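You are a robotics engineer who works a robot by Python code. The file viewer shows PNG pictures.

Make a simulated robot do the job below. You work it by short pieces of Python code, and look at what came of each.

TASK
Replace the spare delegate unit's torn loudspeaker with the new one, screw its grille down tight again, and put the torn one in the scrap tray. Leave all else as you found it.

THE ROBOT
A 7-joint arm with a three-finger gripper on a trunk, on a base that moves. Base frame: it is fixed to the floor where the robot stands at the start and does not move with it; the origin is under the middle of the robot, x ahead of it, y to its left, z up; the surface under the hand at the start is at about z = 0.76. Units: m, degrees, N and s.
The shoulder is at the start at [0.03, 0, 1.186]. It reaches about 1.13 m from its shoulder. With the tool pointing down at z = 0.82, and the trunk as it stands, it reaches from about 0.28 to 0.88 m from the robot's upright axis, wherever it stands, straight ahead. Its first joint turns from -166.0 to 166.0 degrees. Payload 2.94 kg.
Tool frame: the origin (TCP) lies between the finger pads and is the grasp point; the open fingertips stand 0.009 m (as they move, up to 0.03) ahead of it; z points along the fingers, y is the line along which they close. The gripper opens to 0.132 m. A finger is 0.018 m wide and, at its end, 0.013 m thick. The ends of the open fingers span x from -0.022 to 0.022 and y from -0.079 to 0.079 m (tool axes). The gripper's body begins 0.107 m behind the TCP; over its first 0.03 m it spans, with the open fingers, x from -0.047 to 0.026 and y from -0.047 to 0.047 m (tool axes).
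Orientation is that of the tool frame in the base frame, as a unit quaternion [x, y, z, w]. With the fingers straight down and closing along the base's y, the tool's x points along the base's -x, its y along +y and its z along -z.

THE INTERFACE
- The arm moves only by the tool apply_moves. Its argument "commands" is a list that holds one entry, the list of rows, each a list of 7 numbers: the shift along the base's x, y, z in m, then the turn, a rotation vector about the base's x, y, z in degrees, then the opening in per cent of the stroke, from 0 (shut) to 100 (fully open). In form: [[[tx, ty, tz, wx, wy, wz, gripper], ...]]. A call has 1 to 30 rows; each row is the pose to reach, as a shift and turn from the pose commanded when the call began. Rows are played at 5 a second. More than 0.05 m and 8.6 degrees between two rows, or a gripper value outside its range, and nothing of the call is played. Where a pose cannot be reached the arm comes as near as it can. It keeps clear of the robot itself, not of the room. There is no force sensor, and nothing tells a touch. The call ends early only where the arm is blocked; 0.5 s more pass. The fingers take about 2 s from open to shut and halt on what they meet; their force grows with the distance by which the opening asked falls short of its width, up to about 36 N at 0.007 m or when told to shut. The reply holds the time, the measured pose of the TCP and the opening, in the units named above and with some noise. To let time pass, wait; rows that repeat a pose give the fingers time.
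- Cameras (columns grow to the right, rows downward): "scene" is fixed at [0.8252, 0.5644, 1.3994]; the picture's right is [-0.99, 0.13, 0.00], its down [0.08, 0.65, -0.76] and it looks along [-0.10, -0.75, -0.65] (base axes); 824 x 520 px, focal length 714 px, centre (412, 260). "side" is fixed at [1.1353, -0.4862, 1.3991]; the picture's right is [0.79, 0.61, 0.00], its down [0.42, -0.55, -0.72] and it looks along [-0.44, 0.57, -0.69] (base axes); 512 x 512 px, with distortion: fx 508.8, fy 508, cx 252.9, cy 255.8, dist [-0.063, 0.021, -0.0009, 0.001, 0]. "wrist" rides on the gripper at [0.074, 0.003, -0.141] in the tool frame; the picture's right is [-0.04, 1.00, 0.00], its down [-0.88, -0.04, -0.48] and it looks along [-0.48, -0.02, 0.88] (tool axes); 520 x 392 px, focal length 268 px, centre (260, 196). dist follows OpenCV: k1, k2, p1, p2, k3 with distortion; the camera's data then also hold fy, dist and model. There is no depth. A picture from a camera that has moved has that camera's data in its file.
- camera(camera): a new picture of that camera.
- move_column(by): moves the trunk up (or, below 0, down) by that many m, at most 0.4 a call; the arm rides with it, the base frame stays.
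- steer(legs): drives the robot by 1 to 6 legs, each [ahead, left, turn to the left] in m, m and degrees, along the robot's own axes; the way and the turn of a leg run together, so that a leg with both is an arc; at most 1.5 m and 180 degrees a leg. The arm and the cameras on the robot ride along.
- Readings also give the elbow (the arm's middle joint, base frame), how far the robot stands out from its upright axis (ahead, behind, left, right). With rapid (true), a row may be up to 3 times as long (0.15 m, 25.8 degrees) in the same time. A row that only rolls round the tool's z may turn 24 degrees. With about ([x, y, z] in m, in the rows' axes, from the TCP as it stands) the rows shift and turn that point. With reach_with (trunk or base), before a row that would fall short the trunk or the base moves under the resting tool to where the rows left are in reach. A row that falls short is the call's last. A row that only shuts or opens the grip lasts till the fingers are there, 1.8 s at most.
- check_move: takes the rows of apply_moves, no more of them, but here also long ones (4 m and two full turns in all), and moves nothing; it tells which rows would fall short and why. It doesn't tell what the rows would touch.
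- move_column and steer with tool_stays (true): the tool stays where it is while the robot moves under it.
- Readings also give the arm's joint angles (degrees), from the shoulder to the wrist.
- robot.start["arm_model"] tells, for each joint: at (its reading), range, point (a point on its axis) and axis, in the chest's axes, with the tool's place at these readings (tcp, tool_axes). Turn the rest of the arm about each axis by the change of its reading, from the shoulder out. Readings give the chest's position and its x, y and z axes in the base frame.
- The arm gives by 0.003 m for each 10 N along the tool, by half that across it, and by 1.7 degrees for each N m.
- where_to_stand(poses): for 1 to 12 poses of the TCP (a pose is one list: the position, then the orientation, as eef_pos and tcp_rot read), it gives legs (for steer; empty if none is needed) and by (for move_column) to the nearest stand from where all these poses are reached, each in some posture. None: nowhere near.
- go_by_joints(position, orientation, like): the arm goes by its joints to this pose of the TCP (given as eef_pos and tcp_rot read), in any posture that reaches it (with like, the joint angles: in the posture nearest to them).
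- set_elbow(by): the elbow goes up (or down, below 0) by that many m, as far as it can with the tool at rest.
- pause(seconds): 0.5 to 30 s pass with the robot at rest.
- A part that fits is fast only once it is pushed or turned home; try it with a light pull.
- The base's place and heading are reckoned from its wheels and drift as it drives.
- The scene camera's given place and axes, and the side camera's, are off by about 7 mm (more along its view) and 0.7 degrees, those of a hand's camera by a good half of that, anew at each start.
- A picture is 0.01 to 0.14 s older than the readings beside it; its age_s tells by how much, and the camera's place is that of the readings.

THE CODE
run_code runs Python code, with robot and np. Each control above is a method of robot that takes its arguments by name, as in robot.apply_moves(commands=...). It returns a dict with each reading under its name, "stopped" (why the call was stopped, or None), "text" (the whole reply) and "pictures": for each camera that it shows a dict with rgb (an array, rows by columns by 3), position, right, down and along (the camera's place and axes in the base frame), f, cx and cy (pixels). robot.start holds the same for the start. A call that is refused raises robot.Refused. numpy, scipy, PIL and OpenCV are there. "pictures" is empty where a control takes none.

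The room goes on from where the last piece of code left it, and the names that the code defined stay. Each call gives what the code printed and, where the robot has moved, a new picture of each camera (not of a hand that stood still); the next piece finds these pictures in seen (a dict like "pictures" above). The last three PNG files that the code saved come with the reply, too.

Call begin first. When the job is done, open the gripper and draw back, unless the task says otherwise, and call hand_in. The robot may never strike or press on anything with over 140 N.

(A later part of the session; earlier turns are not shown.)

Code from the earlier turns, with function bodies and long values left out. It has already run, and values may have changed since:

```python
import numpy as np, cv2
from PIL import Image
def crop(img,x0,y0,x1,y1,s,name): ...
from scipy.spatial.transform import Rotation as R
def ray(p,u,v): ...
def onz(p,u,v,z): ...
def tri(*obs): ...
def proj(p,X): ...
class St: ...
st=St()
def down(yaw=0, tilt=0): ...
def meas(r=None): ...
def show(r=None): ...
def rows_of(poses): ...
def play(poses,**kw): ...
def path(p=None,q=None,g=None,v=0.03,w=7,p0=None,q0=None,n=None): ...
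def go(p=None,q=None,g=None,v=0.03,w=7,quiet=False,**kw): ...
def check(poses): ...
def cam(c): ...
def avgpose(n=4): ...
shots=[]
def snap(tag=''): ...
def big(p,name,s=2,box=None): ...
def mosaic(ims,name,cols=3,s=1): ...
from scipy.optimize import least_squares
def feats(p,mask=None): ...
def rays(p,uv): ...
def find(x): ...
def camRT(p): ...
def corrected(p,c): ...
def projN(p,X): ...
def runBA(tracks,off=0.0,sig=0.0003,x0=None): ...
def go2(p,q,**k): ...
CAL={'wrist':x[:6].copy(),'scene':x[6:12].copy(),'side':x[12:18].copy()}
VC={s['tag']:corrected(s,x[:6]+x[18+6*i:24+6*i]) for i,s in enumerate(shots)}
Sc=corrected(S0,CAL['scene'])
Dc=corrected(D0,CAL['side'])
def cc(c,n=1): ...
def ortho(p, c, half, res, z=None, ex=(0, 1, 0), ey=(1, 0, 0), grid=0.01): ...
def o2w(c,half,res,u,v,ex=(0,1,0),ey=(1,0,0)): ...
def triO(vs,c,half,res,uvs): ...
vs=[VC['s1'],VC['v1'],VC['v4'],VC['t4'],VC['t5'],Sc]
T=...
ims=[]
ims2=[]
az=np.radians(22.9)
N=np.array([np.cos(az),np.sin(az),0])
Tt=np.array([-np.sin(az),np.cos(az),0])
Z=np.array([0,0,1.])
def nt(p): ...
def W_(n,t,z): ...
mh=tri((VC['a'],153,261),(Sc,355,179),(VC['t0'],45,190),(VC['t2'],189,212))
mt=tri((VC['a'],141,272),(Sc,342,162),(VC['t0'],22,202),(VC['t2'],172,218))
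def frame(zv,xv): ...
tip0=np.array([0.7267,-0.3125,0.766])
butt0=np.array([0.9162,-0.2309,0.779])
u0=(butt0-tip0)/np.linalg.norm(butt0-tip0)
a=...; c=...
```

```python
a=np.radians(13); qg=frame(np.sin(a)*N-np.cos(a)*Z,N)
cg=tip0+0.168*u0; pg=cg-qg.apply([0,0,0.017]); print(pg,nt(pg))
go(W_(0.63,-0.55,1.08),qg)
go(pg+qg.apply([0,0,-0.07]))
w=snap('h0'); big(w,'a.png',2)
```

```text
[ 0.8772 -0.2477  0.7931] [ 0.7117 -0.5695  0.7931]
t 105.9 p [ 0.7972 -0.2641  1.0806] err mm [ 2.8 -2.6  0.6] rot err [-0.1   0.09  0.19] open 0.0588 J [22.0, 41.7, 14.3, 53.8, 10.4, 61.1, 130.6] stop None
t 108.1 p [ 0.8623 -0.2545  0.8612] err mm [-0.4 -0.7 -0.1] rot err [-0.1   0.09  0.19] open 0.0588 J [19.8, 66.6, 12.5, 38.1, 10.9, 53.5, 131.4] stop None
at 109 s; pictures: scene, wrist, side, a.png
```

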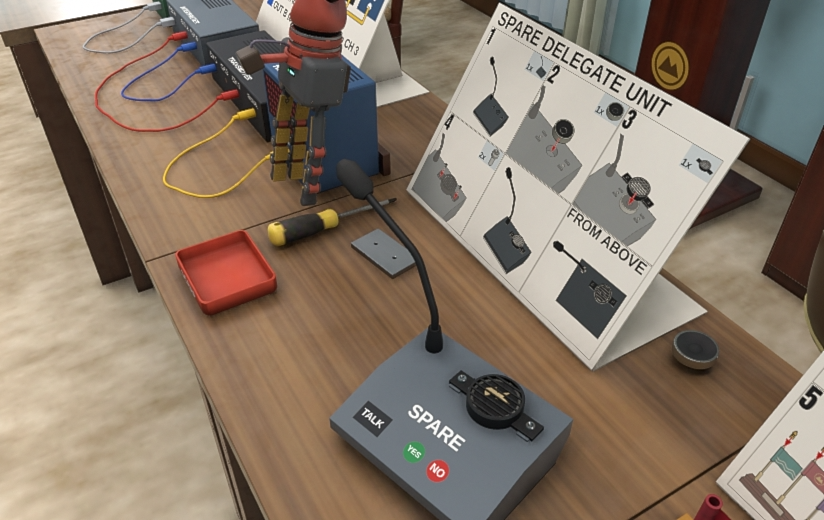

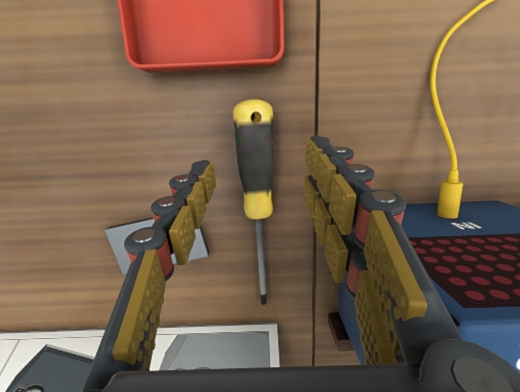

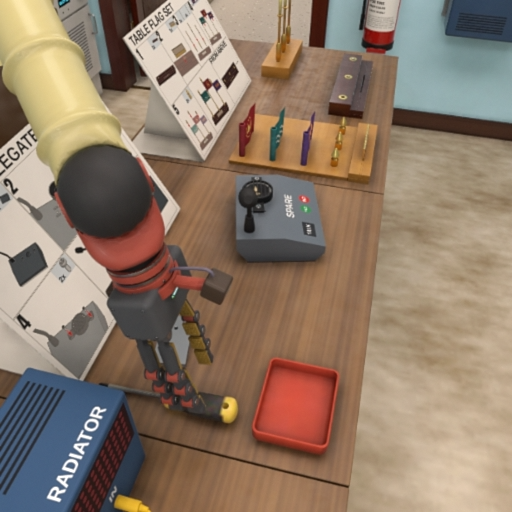

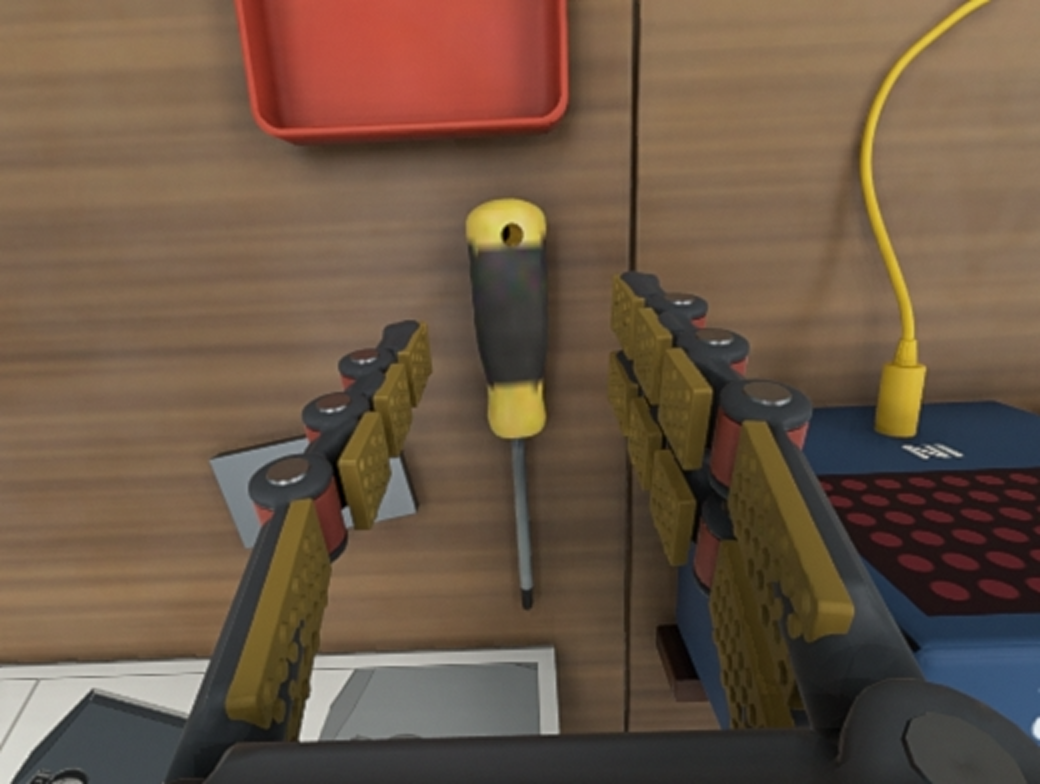

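```python
wc=corrected(w,CAL['wrist'])
side_=np.cross(Z,u0); side_/=np.linalg.norm(side_)
im=ortho(wc,tip0+0.11*u0,0.12,0.00025,ex=u0,ey=-side_)
Image.fromarray(im[330:630]).save('a.png')
print('lowest finger z',(pg+qg.apply([-0.022,0,0.030]))[2])
go(pg+[0,0,0.002],v=0.015)
w=snap('h1'); big(w,'b.png',2)
```

```text
lowest finger z 0.7589487064762439
t 111.3 p [ 0.8757 -0.2484  0.7958] err mm [-1.5 -0.7  0.7] rot err [-0.1   0.09  0.19] open 0.0588 J [19.0, 76.6, 9.6, 31.2, 10.8, 53.2, 132.2] stop None
at 112 s; pictures: scene, wrist, side, a.png, b.png
```

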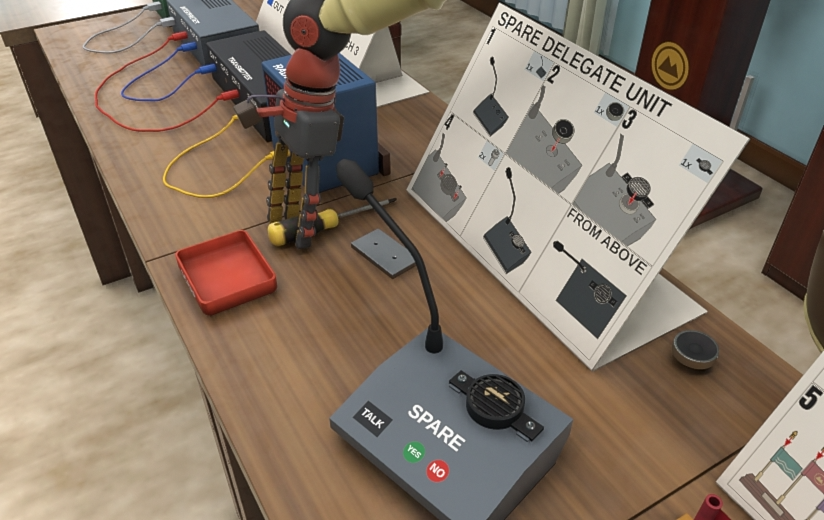

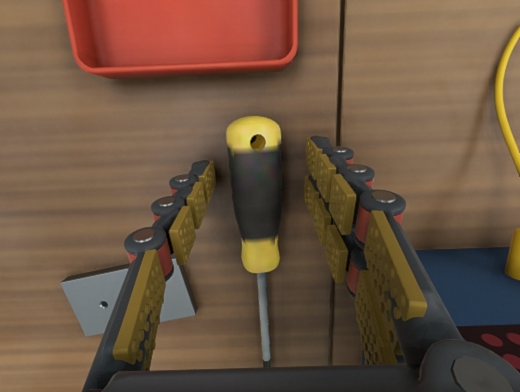

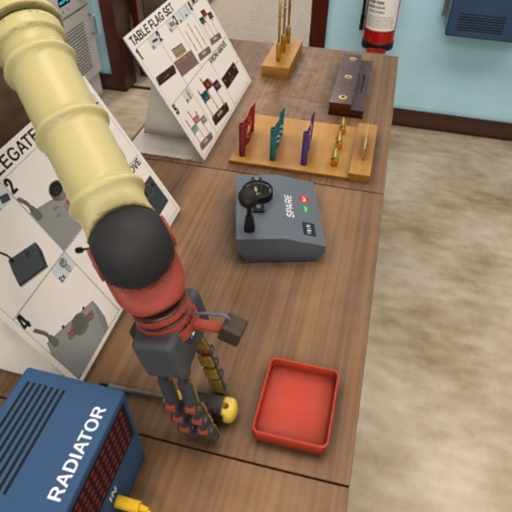

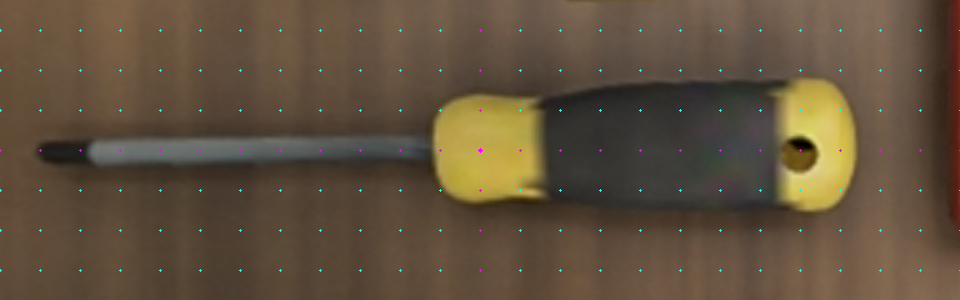

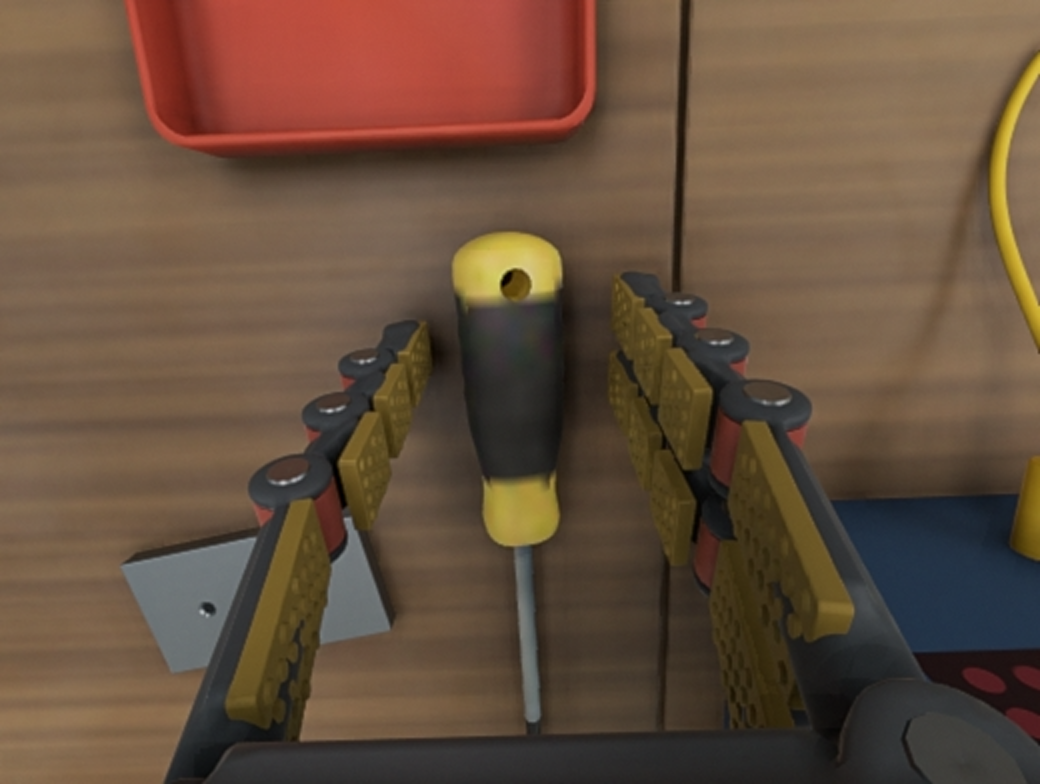

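```python
def grip(g,n=2):
    r=play([(st.p,st.R,g)]*n); show(r); return r
grip(27); grip(22.0,4)
go(st.p+[0,0,0.03],v=0.01)
w=snap('h2'); big(w,'a.png',2)
```

```text
t 113.7 p [ 0.876  -0.2485  0.7954] err mm [-1.2 -0.8  0.3] rot err [0.06 0.34 0.47] open 0.0356 J [19.0, 77.0, 9.3, 30.9, 10.8, 53.5, 132.2] stop None
t 115.0 p [ 0.8754 -0.2483  0.7963] err mm [-1.8 -0.6  1.2] rot err [0.16 0.03 0.1 ] open 0.0337 J [19.0, 76.5, 9.6, 31.3, 10.9, 53.1, 132.1] stop None
t 117.0 p [ 0.8753 -0.2484  0.827 ] err mm [-1.9 -0.7  1.9] rot err [0.1  0.25 0.22] open 0.0337 J [19.1, 73.0, 10.0, 33.5, 10.9, 54.2, 132.2] stop None
at 118 s; pictures: scene, wrist, side, a.png
```

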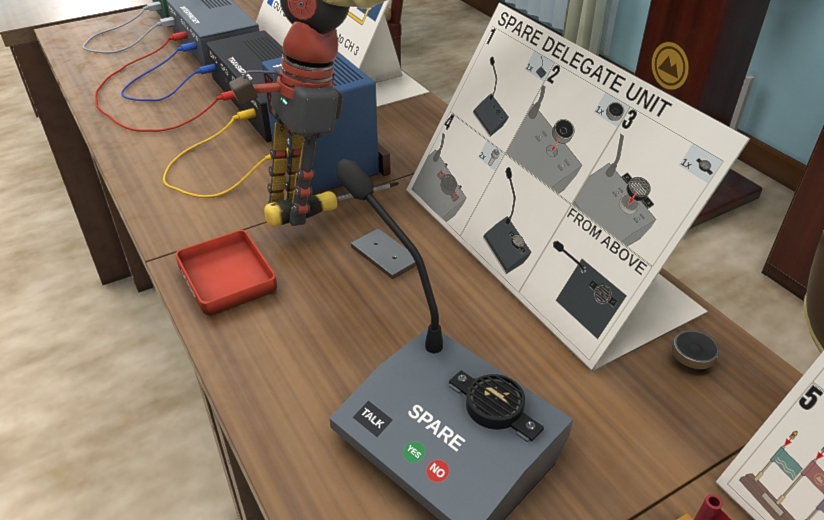

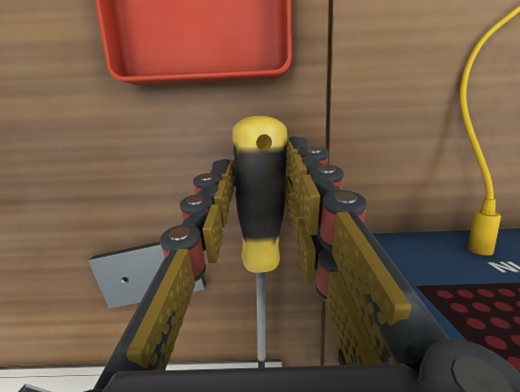

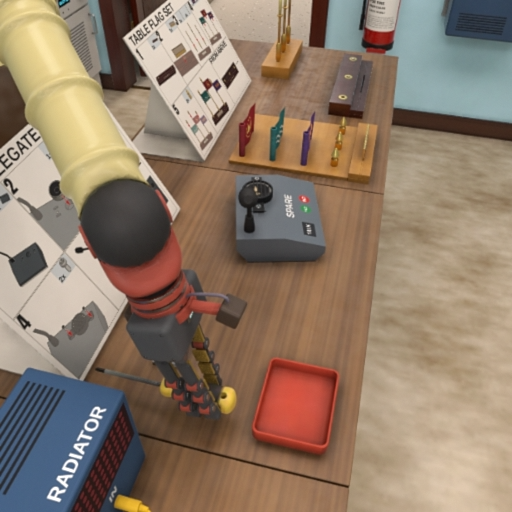

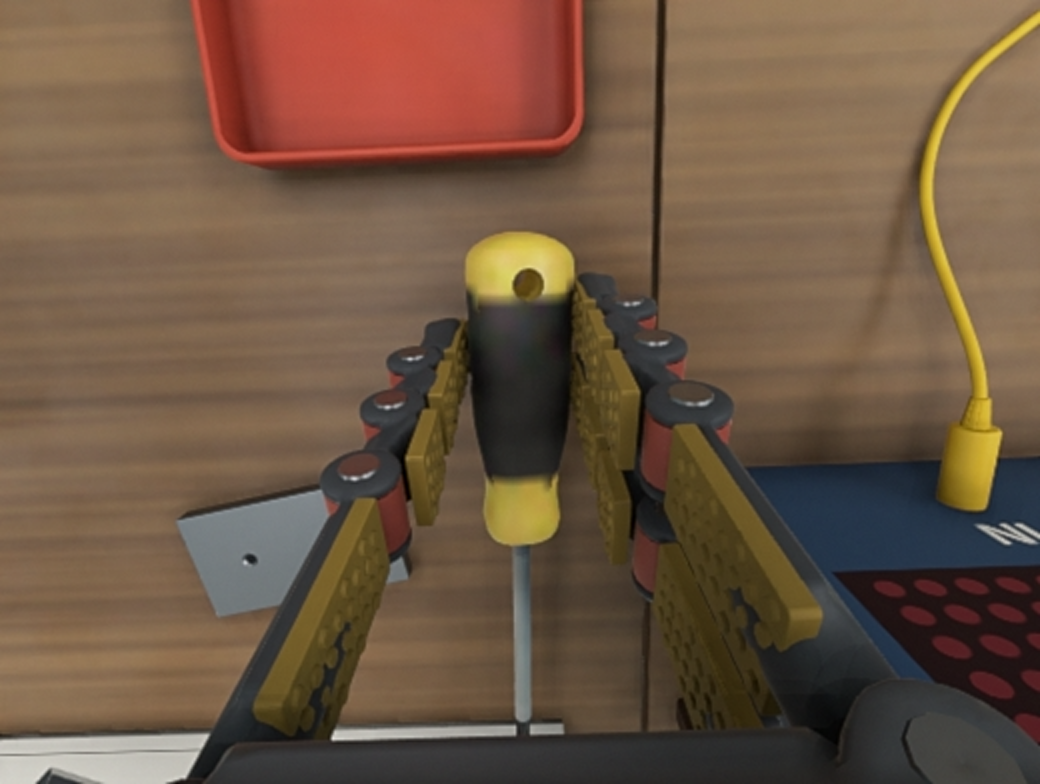

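```python
go(pg+[0,0,0.002],v=0.01)
grip(29,3); grip(24.5,4)
go(st.p+[0,0,0.03],v=0.01)
w=snap('h2'); big(w,'a.png',2)
```

```text
t 119.4 p [ 0.8767 -0.2485  0.7956] err mm [-0.5 -0.8  0.5] rot err [0.07 0.48 0.11] open 0.0319 J [19.0, 77.2, 8.9, 30.7, 10.9, 53.9, 132.2] stop None
t 120.5 p [ 0.877  -0.2485  0.7951] err mm [-0.2 -0.8 -0. ] rot err [ 0.3  -0.07  0.13] open 0.0383 J [19.1, 76.8, 9.4, 31.2, 11.1, 53.2, 132.0] stop None
t 121.9 p [ 0.8768 -0.2488  0.7954] err mm [-0.4 -1.1  0.3] rot err [-0.01  0.23  0.2 ] open 0.0336 J [19.0, 77.0, 9.1, 31.0, 10.8, 53.5, 132.2] stop None
t 123.3 p [ 0.8751 -0.2476  0.8268] err mm [-2.1  0.1  1.7] rot err [-0.01  0.23  0.2 ] open 0.0325 J [19.0, 73.0, 10.0, 33.7, 10.7, 54.0, 132.3] stop None
at 124 s; pictures: scene, wrist, side, a.png
```

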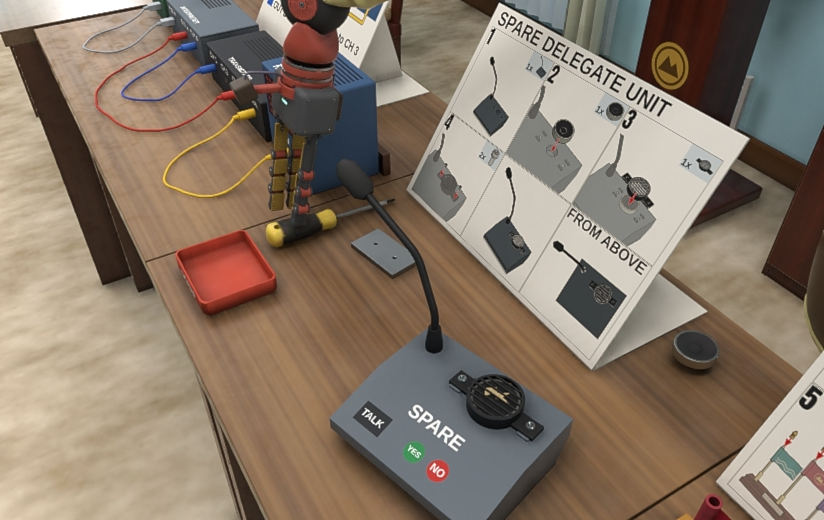

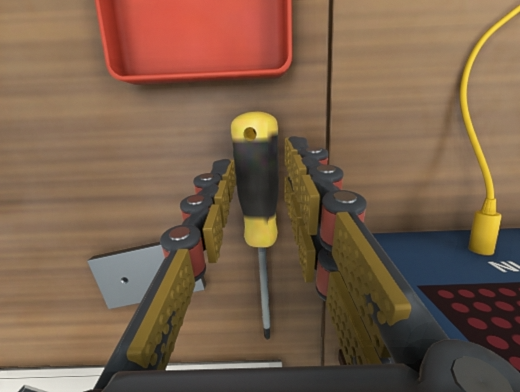

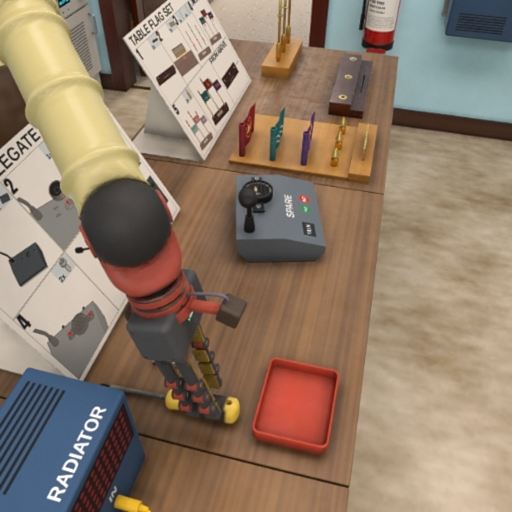

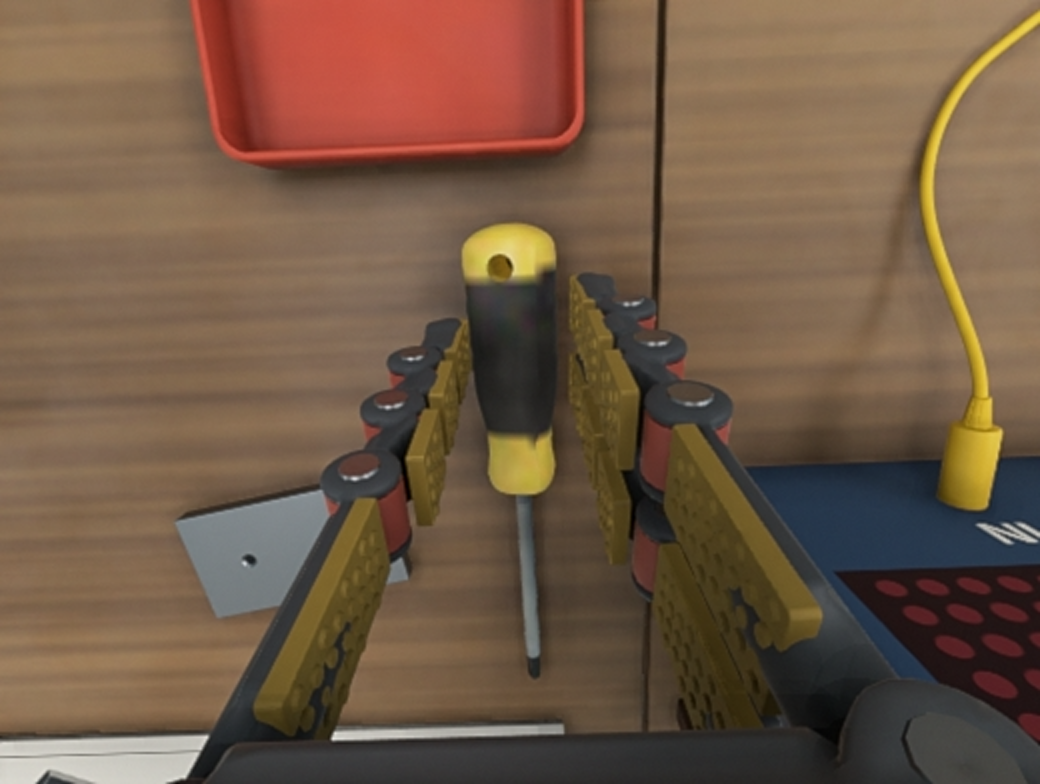

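```python
grip(36,3)
go(pg+[0,0,0.0025]+0.001*Tt,v=0.01)
grip(27,2); grip(22.5,4)
go(st.p+[0,0,0.03],v=0.01)
w=snap('h2'); big(w,'a.png',2); show()
```

```text
t 125.5 p [ 0.8752 -0.2474  0.8271] err mm [-2.   0.3  2. ] rot err [0.09 0.36 0.11] open 0.0478 J [19.0, 73.2, 9.8, 33.5, 10.7, 54.2, 132.4] stop None
t 127.3 p [ 0.8754 -0.2465  0.7964] err mm [-1.4  0.3  0.8] rot err [0.09 0.36 0.11] open 0.0478 J [18.9, 76.6, 9.2, 31.5, 10.8, 53.4, 132.3] stop None
t 128.2 p [ 0.8746 -0.2464  0.7968] err mm [-2.2  0.4  1.2] rot err [ 0.06 -0.12  0.22] open 0.0354 J [19.0, 75.7, 10.0, 32.3, 11.1, 52.4, 131.9] stop None
t 129.6 p [ 0.8761 -0.2463  0.7977] err mm [-0.7  0.5  2.1] rot err [-0.24  0.3   0.07] open 0.0333 J [18.8, 76.2, 9.5, 31.8, 10.6, 52.9, 132.4] stop None
t 130.9 p [ 0.875  -0.2483  0.8262] err mm [-1.8 -1.5  0.6] rot err [-0.24  0.3   0.07] open 0.0333 J [18.9, 73.0, 9.9, 33.8, 10.5, 53.7, 132.5] stop None
t 131.9 p [ 0.875  -0.2483  0.826 ] err mm [-1.8 -1.5  0.4] rot err [-0.24  0.3   0.07] open 0.0333 J [18.9, 73.0, 9.9, 33.9, 10.5, 53.7, 132.5] stop None
at 132 s; pictures: scene, wrist, side, a.png
```

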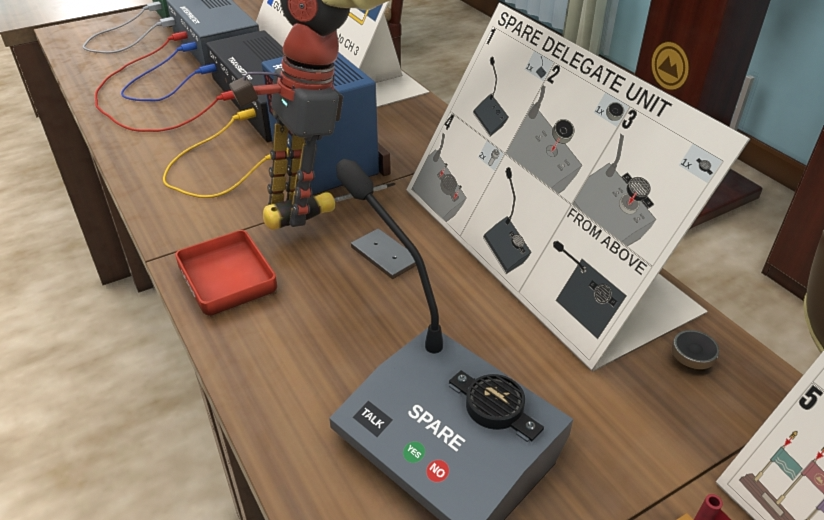

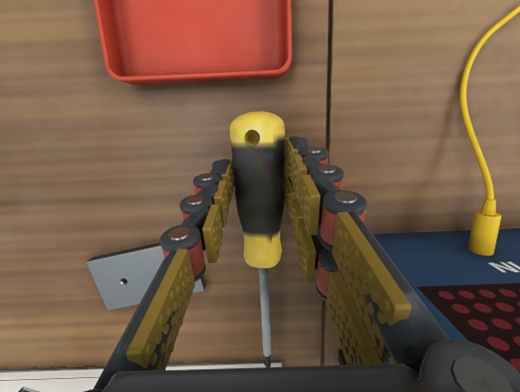

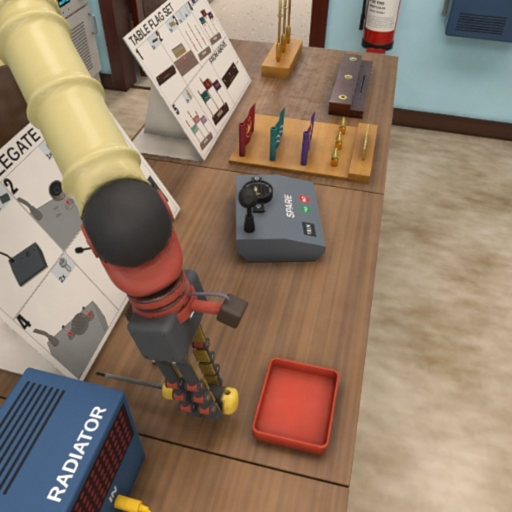

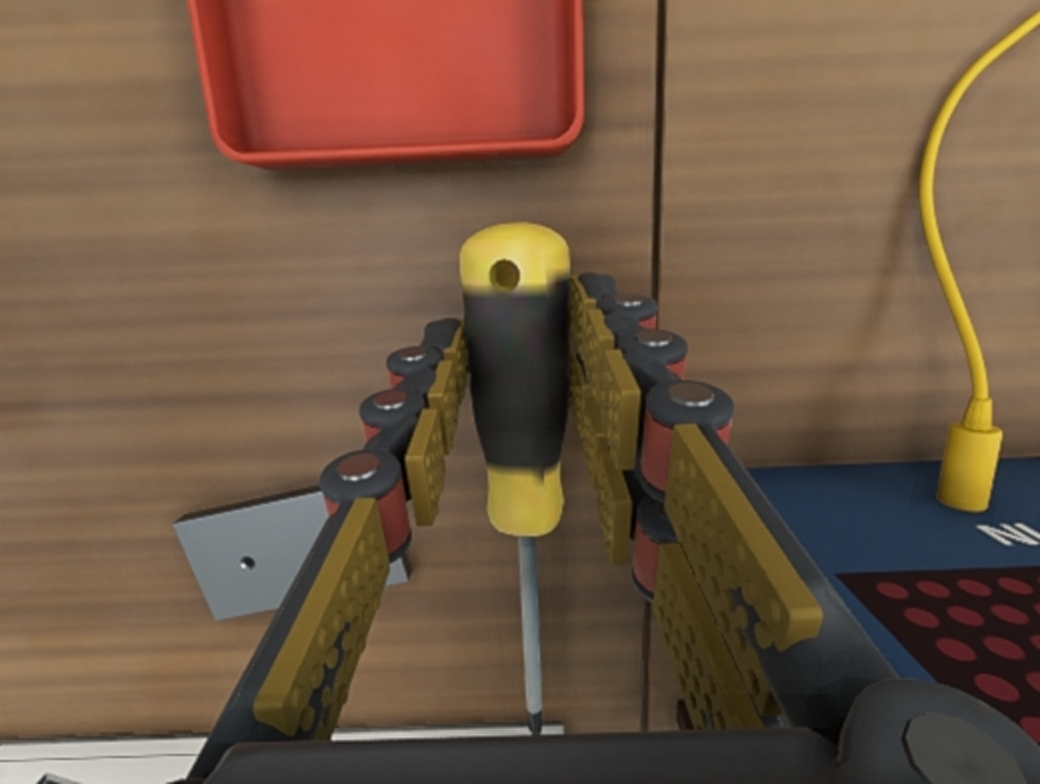

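```python
grip(17,4)
s=cc('scene',3); d=cc('side',3); w=cc('wrist',3)
def zoom(p,c,r=20,s=10):
    x0=int(round(c[0]))-r;y0=int(round(c[1]))-r
    im=cv2.copyMakeBorder(p['rgb'],100,100,100,100,cv2.BORDER_CONSTANT)[y0+100:y0+100+2*r,x0+100:x0+100+2*r]
    im=cv2.resize(im,None,fx=s,fy=s,interpolation=cv2.INTER_CUBIC)
    for k in range(2*r+1):
        if (x0+k)%5==0:
            cv2.line(im,(k*s,0),(k*s,6),(0,255,255),1)
            if (x0+k)%10==0: cv2.putText(im,str(x0+k),(k*s-12,18),0,0.4,(0,255,255),1)
        if (y0+k)%5==0:
            cv2.line(im,(0,k*s),(6,k*s),(0,255,255),1)
            if (y0+k)%10==0: cv2.putText(im,str(y0+k),(8,k*s+4),0,0.4,(0,255,255),1)
    return im,(x0,y0,s)
def zoomX(p,X,r=20,s=10,marks=()):
    im,(x0,y0,s)=zoom(p,proj(p,X),r,s)
    for Y,col in marks:
        u=(proj(p,Y)-[x0,y0])*s
        cv2.drawMarker(im,(int(round(u[0])),int(round(u[1]))),col,cv2.MARKER_CROSS,9,1)
    return im
X=tip0+[0,0,0.03]+0.003*N
mosaic([zoomX(v,X,marks=[(X,(255,0,255))]) for v in (s,d,w)],'a.png')
```

```text
t 133.2 p [ 0.8745 -0.2475  0.8264] err mm [-2.3 -0.7  0.8] rot err [-0.13  0.32  0.08] open 0.0333 J [19.0, 72.7, 10.1, 34.1, 10.6, 53.6, 132.4] stop None
at 133 s; pictures: scene, wrist, side, a.png
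```

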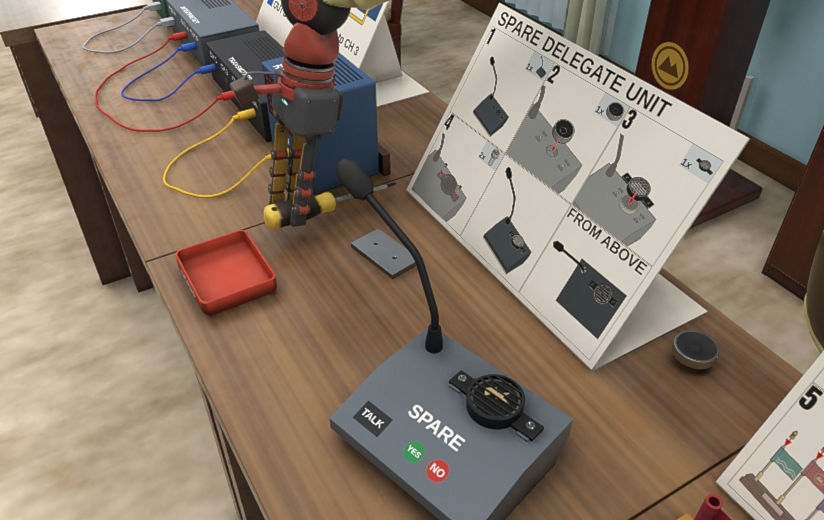

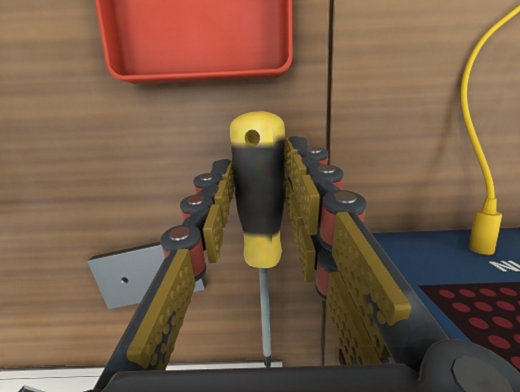

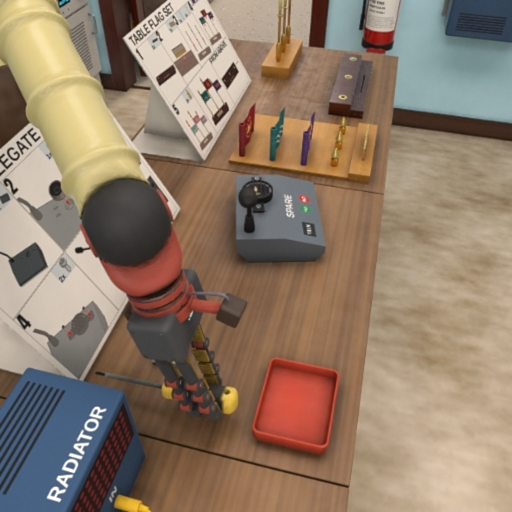

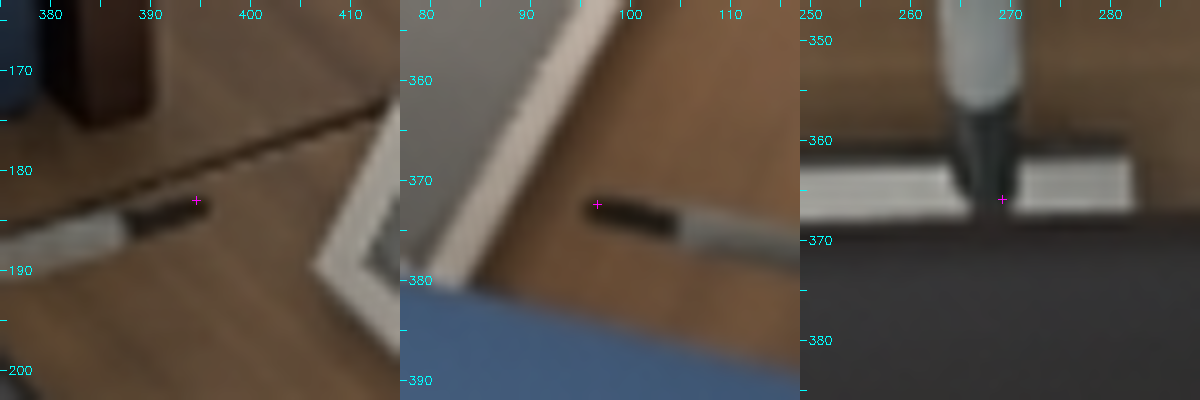

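```python
Rs=[];ts=[]
for sh in shots:
    Rc,tc=camRT(sh); Rs.append((sh['q'].inv()*Rc).as_quat()); ts.append(sh['q'].inv().apply(tc-sh['tcp']))
Rtc=R.from_quat(Rs).mean(); ttc=np.mean(ts,0); print(ttc,np.std(ts,0),np.degrees((R.from_quat(Rs)*Rtc.inv()).as_rotvec()).std(0))
def toolpose(w):
    Rc,tc=camRT(w.get('raw',w)); q=Rc*Rtc.inv(); return tc-q.apply(ttc),q
def totool(w,X):
    p,q=toolpose(w); return q.inv().apply(X-p)
X,e_=tri((s,396,183.4),(d,95.3,372.8),(w,268,367.5)); print(X,e_); tipT=totool(w,X); print('tip in tool',tipT)
# butt in the wrist view, at 0.205 from the tip
o,dd=ray(w,257.5,113); tt=np.linspace(0.1,0.25,1501); Y=o+tt[:,None]*dd; L=np.linalg.norm(Y-X,axis=1)
b=tri((s,264,217),(d,238.5,401),(w,257.5,113)); print(b); buttT=totool(w,b[0]); print(buttT,np.linalg.norm(buttT-tipT))
axT=(tipT-buttT)/np.linalg.norm(tipT-buttT); print(axT,np.degrees(np.arccos(axT[2])))
pivT=tipT+axT*(-tipT[0]/axT[0]); print('pivot',pivT,np.linalg.norm(pivT-tipT))
H1=np.array([0.7457,-0.1727,0.7687]); H2=np.array([0.768,-0.206,0.7686])
def pivot_pose(hd,hand_tilt,sd_tilt,tipW,L,piv):
    # hd: horizontal direction the tool points to; tilts from straight down, positive = pointing toward hd
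    a=np.radians(hand_tilt); b=np.radians(sd_tilt)
    q=frame(np.sin(a)*hd-np.cos(a)*Z,np.cos(a)*hd+np.sin(a)*Z)
    dsd=np.sin(b)*hd-np.cos(b)*Z
    return tipW-L*dsd-q.apply(piv),q
ang0=np.degrees(np.arctan2(-axT[0],axT[2])); L0=np.linalg.norm(pivT-tipT)
for hn in (0.2,0.35,0.5):
    hd=hn*N-np.sqrt(1-hn**2)*Tt
    p1,q1=pivot_pose(hd,ang0-35,-35,H1,L0,pivT); p2,q2=pivot_pose(hd,0,0,H1,L0,pivT)
    print(hn,nt(p1),'wrist',nt(p1+q1.apply([0,0,-0.268])),nt(p2))
    yw=np.degrees(np.arctan2(-hd[1],-hd[0]))
    check([(np.array([0.7,-0.15,1.2]),down(-100),17),(np.array([0.7,-0.15,1.2]),down(0),17),(np.array([0.7,-0.15,1.2]),down(yw),17),(p1+[0,0,0.2],q1,17),(p1,q1,17),(p2,q2,17)])
```

```text
[ 0.0739  0.003  -0.1411] [0.001  0.001  0.0006] [0.0819 0.0795 0.086 ]
[ 0.7271 -0.3119  0.7947] [0.0003, 0.0006, 0.0008]
tip in tool [-0.1642  0.0009 -0.0044]
(array([ 0.9161, -0.231 ,  0.8104]), [0.0008, 0.0016, 0.0022])
[0.0398 0.0004 0.0258] 0.20626731982050892
[-0.9892  0.0025 -0.1465] 98.42132537163394
pivot [0.     0.0005 0.0199] 0.16603923896965814
0.2 [ 0.6357 -0.525   0.9136] wrist [ 0.5877 -0.2902  1.0335] [ 0.6202 -0.4492  0.9546]
would fall short: row 3, 4, 5, 6 (row 3: joint 7 at its end (1 is at the shoulder); short by 0.001 m and 49.0 degrees; another posture of the arm reaches the last pose; with reach_with the robot looks for a place from which the rows are in reach)
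0.35 [ 0.6473 -0.5216  0.9136] wrist [ 0.5634 -0.2971  1.0335] [ 0.6202 -0.4491  0.9546]
would fall short: row 3, 4, 5, 6 (row 3: joint 7 at its end (1 is at the shoulder); short by 0.003 m and 41.0 degrees; another posture of the arm reaches the last pose; with reach_with the robot looks for a place from which the rows are in reach)
0.5 [ 0.6589 -0.5161  0.9136] wrist [ 0.539  -0.3085  1.0335] [ 0.6201 -0.449   0.9546]
would fall short: row 3, 4, 5, 6 (row 3: joint 7 at its end (1 is at the shoulder); short by 0.001 m and 31.0 degrees; another posture of the arm reaches the last pose; with reach_with the robot looks for a place from which the rows are in reach)
at 133 s; pictures: scene, wrist, side
```

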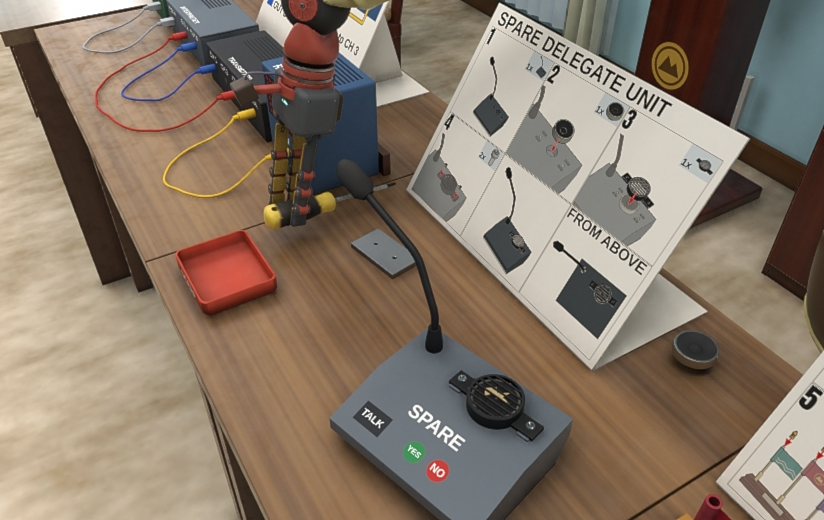

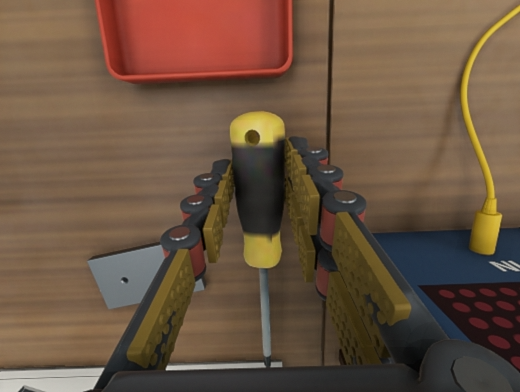

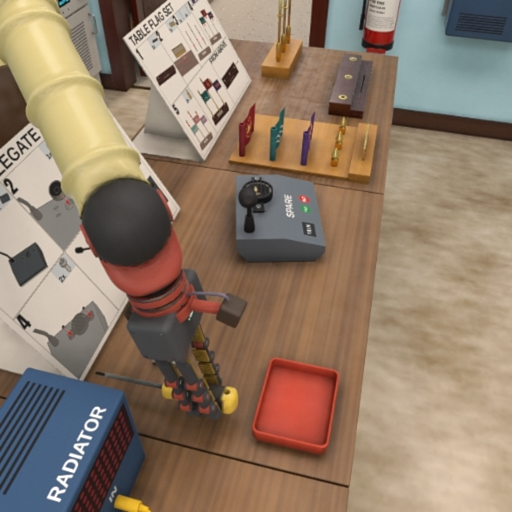

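```python
AM=robot.start['arm_model']
def fk(J,r=None):
    r=r or st.last
    cp=np.array(r['chest position']); CA=np.array(r['chest axes']).T
    Rr=R.identity(); t=np.zeros(3); pts=[]
    for j in range(7):
        pt=np.array(AM['point'][j]); ax=np.array(AM['axis'][j]); pts.append(cp+CA@(Rr.apply(pt)+t))
        Rj=R.from_rotvec(ax/np.linalg.norm(ax)*np.radians(J[j]-AM['at'][j]))
        t=t+Rr.apply(pt-Rj.apply(pt)); Rr=Rr*Rj
    return cp+CA@(Rr.apply(AM['tcp'])+t),R.from_matrix(CA@Rr.as_matrix()@np.array(AM['tool_axes']).T),np.array(pts)
p_,q_,pts=fk(st.last['joint angles']); print(p_,meas()[0],np.degrees((q_*meas()[1].inv()).magnitude()))
def ik(p,q,J0):
    def f(J):
        a,b,_=fk(J); return np.concatenate([(a-p)*1000,np.degrees((b*q.inv()).as_rotvec())*3,(J-J0)*0.01])
    return least_squares(f,J0,x_scale=1).x
def ikpath(poses,J0=None,verbose=True):
    J=np.array(J0 if J0 is not None else st.last['joint angles'],float); p0,q0=fk(J)[:2]; out=[]
    for p,q,*_ in poses:
        for a,b,_ in path(p,q,0,0.06,20,p0,q0): J=ik(a,b,J)
        p0,q0=np.array(p),q; pts=fk(J)[2]; out.append(J)
        if verbose: print(J.round(0),'elbow',nt(pts[3]).round(2),'wrist',nt(pts[5]).round(2),'err',round(np.linalg.norm(fk(J)[0]-p),4))
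    return out
hn=0.4; hd=hn*N-np.sqrt(1-hn**2)*Tt; yw=np.degrees(np.arctan2(-hd[1],-hd[0])); print(yw)
p1,q1=pivot_pose(hd,ang0-35,-35,H1,L0,pivT); p2,q2=pivot_pose(hd,0,0,H1,L0,pivT)
top=np.array([0.72,-0.15,1.15])
_=ikpath([(top,down(-150)),(top,down(0)),(top,down(yw)),(p1+[0,0,0.25],q1),(p1,q1),pivot_pose(hd,30,-20,H1,L0,pivT),(p2,q2)])
```

```text
[ 0.8724 -0.2489  0.83  ] [ 0.8745 -0.2475  0.8264] 0.2842289486017708
136.4781784782018
[ 12.  30.  14.  65.  -0.  71. 138.] elbow [ 0.27 -0.19  1.52] wrist [ 0.6  -0.42  1.42] err 0.0
[ 12.  30.  14.  65.  -0.  71. -12.] elbow [ 0.27 -0.19  1.52] wrist [ 0.6  -0.42  1.42] err 0.0
[  12.   30.   14.   65.   -0.   71. -149.] elbow [ 0.27 -0.19  1.52] wrist [ 0.6  -0.42  1.42] err 0.0
[  6.   3.  60.  61. -92.  33. -68.] elbow [ 0.23 -0.13  1.48] wrist [ 0.56 -0.3   1.28] err 0.0
[   6.   22.   76.   42. -115.   37.  -40.] elbow [ 0.29 -0.16  1.32] wrist [ 0.56 -0.3   1.03] err 0.0
[  10.   30.   36.   68.  -41.   25. -112.] elbow [ 0.31 -0.2   1.43] wrist [ 0.59 -0.37  1.17] err 0.0
[  13.   40.   24.   59.   -0.   56. -150.] elbow [ 0.33 -0.23  1.42] wrist [ 0.62 -0.45  1.22] err 0.0
at 133 s; pictures: none, as the robot has not moved
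```

```python
go(st.p+[0,0,0.10]-0.01*N,quiet=True)
go(W_(0.64,-0.55,1.12),quiet=True)
go(top,down(-150),quiet=True)
def yawto(y0,y1,p=None,step=15):
    n=max(1,int(np.ceil(abs(y1-y0)/step))); p=st.p if p is None else p
    for k0 in range(0,n,10):
        play([(p,down(y0+(y1-y0)*k/n),st.g) for k in range(k0+1,min(n,k0+10)+1)])
        if st.last['stopped']: break
    show()
yawto(-150,yw)
go(p1+[0,0,0.25],q1,w=6)
go(p1+[0,0,0.12],q1)
```

```text
t 144.2 p [ 0.7202 -0.1498  1.1518] err mm [0.2 0.2 1.8] rot err [0.08 0.21 0.09] open 0.0333 J [12.4, 29.3, 14.5, 65.1, 0.1, 71.0, -149.0] stop None
t 147.4 p [ 0.8013 -0.2255  1.1659] err mm [-0.9  0.2  2.3] rot err [-0.08  0.42 -0.12] open 0.0333 J [5.8, 6.1, 51.8, 67.8, -94.9, 33.4, -65.0] stop None
t 148.9 p [ 0.8028 -0.2271  1.0341] err mm [ 0.6 -1.4  0.5] rot err [ 0.07  0.37 -0.16] open 0.0333 J [5.9, 13.0, 62.5, 59.9, -109.2, 35.4, -47.9] stop None
at 149 s; pictures: scene, wrist, side
```

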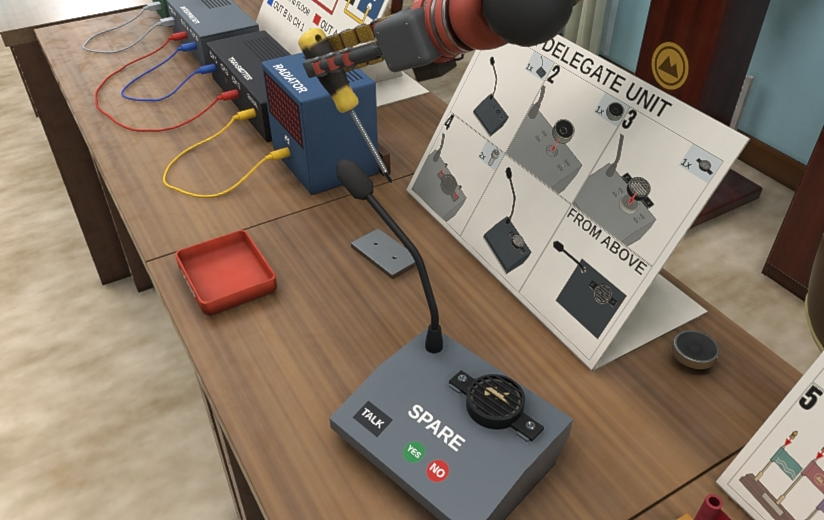

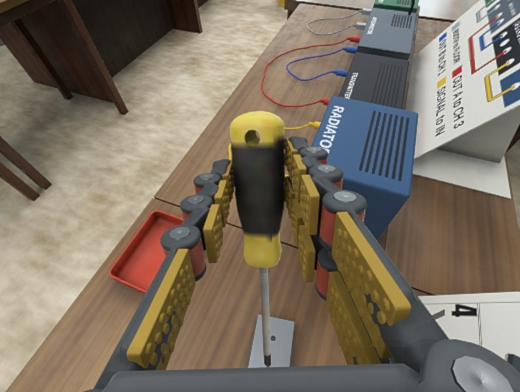

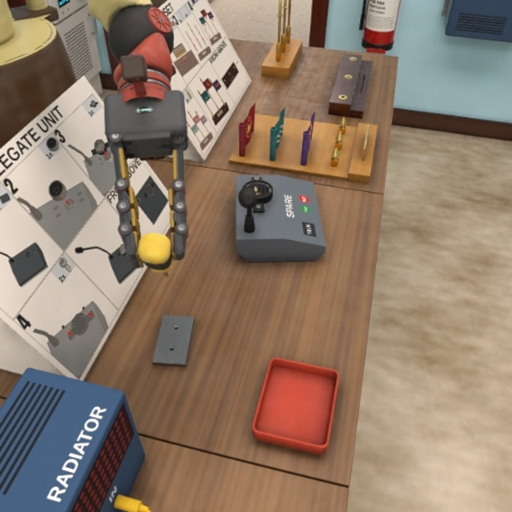

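```python
go(p1+[0,0,0.008],q1,v=0.015)
def look(Xs,tool=None,r=20,s=10,name='a.png',cams=('scene','side','wrist'),n=2):
    global V
    V={c:cc(c,n) for c in set(cams)|{'wrist'}}
    p,q=toolpose(V['wrist']); marks=[(X,(0,255,0)) for X in Xs]
    tw=None
    if tool is not None:
        tw=p+q.apply(tool); marks.append((tw,(255,0,255))); print('tool pt',tw,'minus target mm',((tw-Xs[0])*1000).round(1))
    if name: mosaic([zoomX(V[c],Xs[0],r,s,marks) for c in cams],name)
    return tw
look([H1],tipT,25,10)
```

```text
t 150.9 p [ 0.802  -0.2268  0.9215] err mm [-0.2 -1.1 -0.1] rot err [ 0.07  0.37 -0.16] open 0.0333 J [5.9, 23.6, 67.7, 51.3, -117.8, 38.3, -37.0] stop None
tool pt [ 0.7441 -0.1747  0.7778] minus target mm [-1.6 -2.   9.1]
at 151 s; pictures: scene, wrist, side, a.png
```

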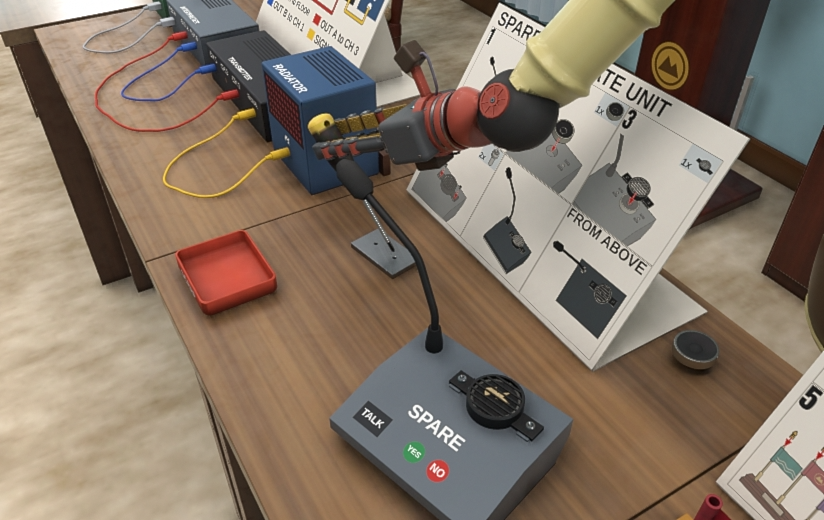

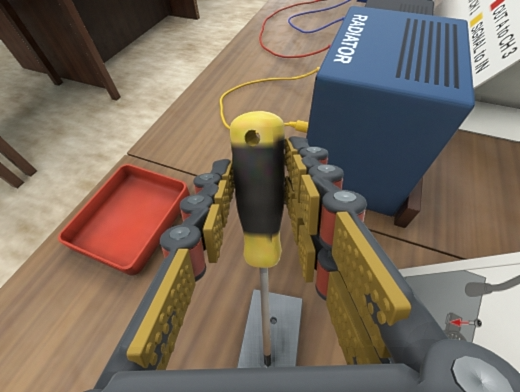

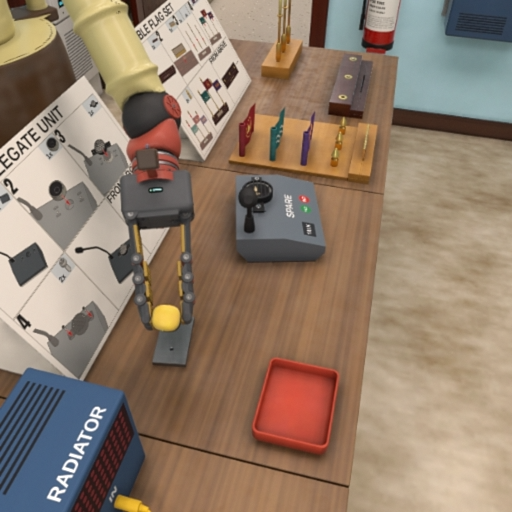

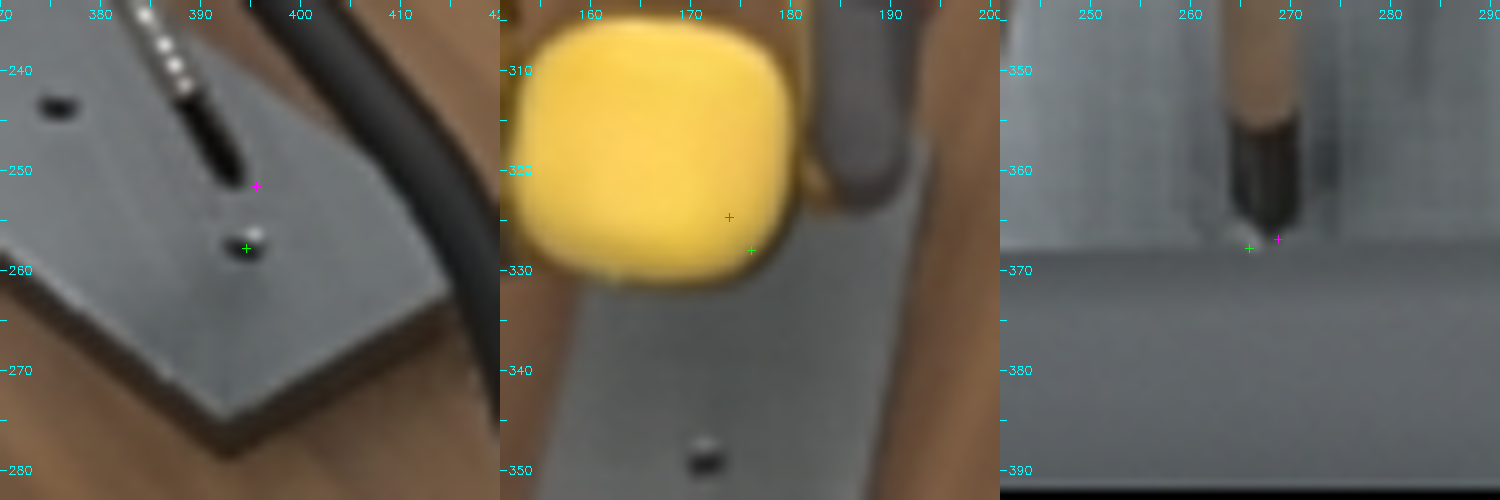

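```python
X,e_=tri((V['scene'],393.8,252),(V['wrist'],268,366.8)); print(X,e_,(X-H1)*1000)
off=np.array([*(H1-X)[:2],0])-0.0008*hd
go(st.p+off+[0,0,-0.004],v=0.004)
go(st.p+[0,0,-0.0075],v=0.003)
look([H1],tipT,25,10,name='a.png')
```

```text
[ 0.7456 -0.1743  0.7775] [0.001, 0.001] [-0.1107 -1.632   8.8161]
t 151.7 p [ 0.8016 -0.2243  0.9198] err mm [-0.1 -0.8  2.2] rot err [ 0.07  0.37 -0.16] open 0.0333 J [5.7, 23.9, 67.8, 51.1, -117.9, 38.5, -36.8] stop None
t 152.6 p [ 0.8026 -0.2241  0.912 ] err mm [ 0.9 -0.6  1.9] rot err [ 0.33  0.6  -0.16] open 0.0333 J [5.7, 24.8, 67.6, 50.6, -117.8, 38.2, -36.6] stop None
tool pt [ 0.7446 -0.1724  0.7685] minus target mm [-1.1  0.3 -0.2]
at 153 s; pictures: scene, wrist, side, a.png
```

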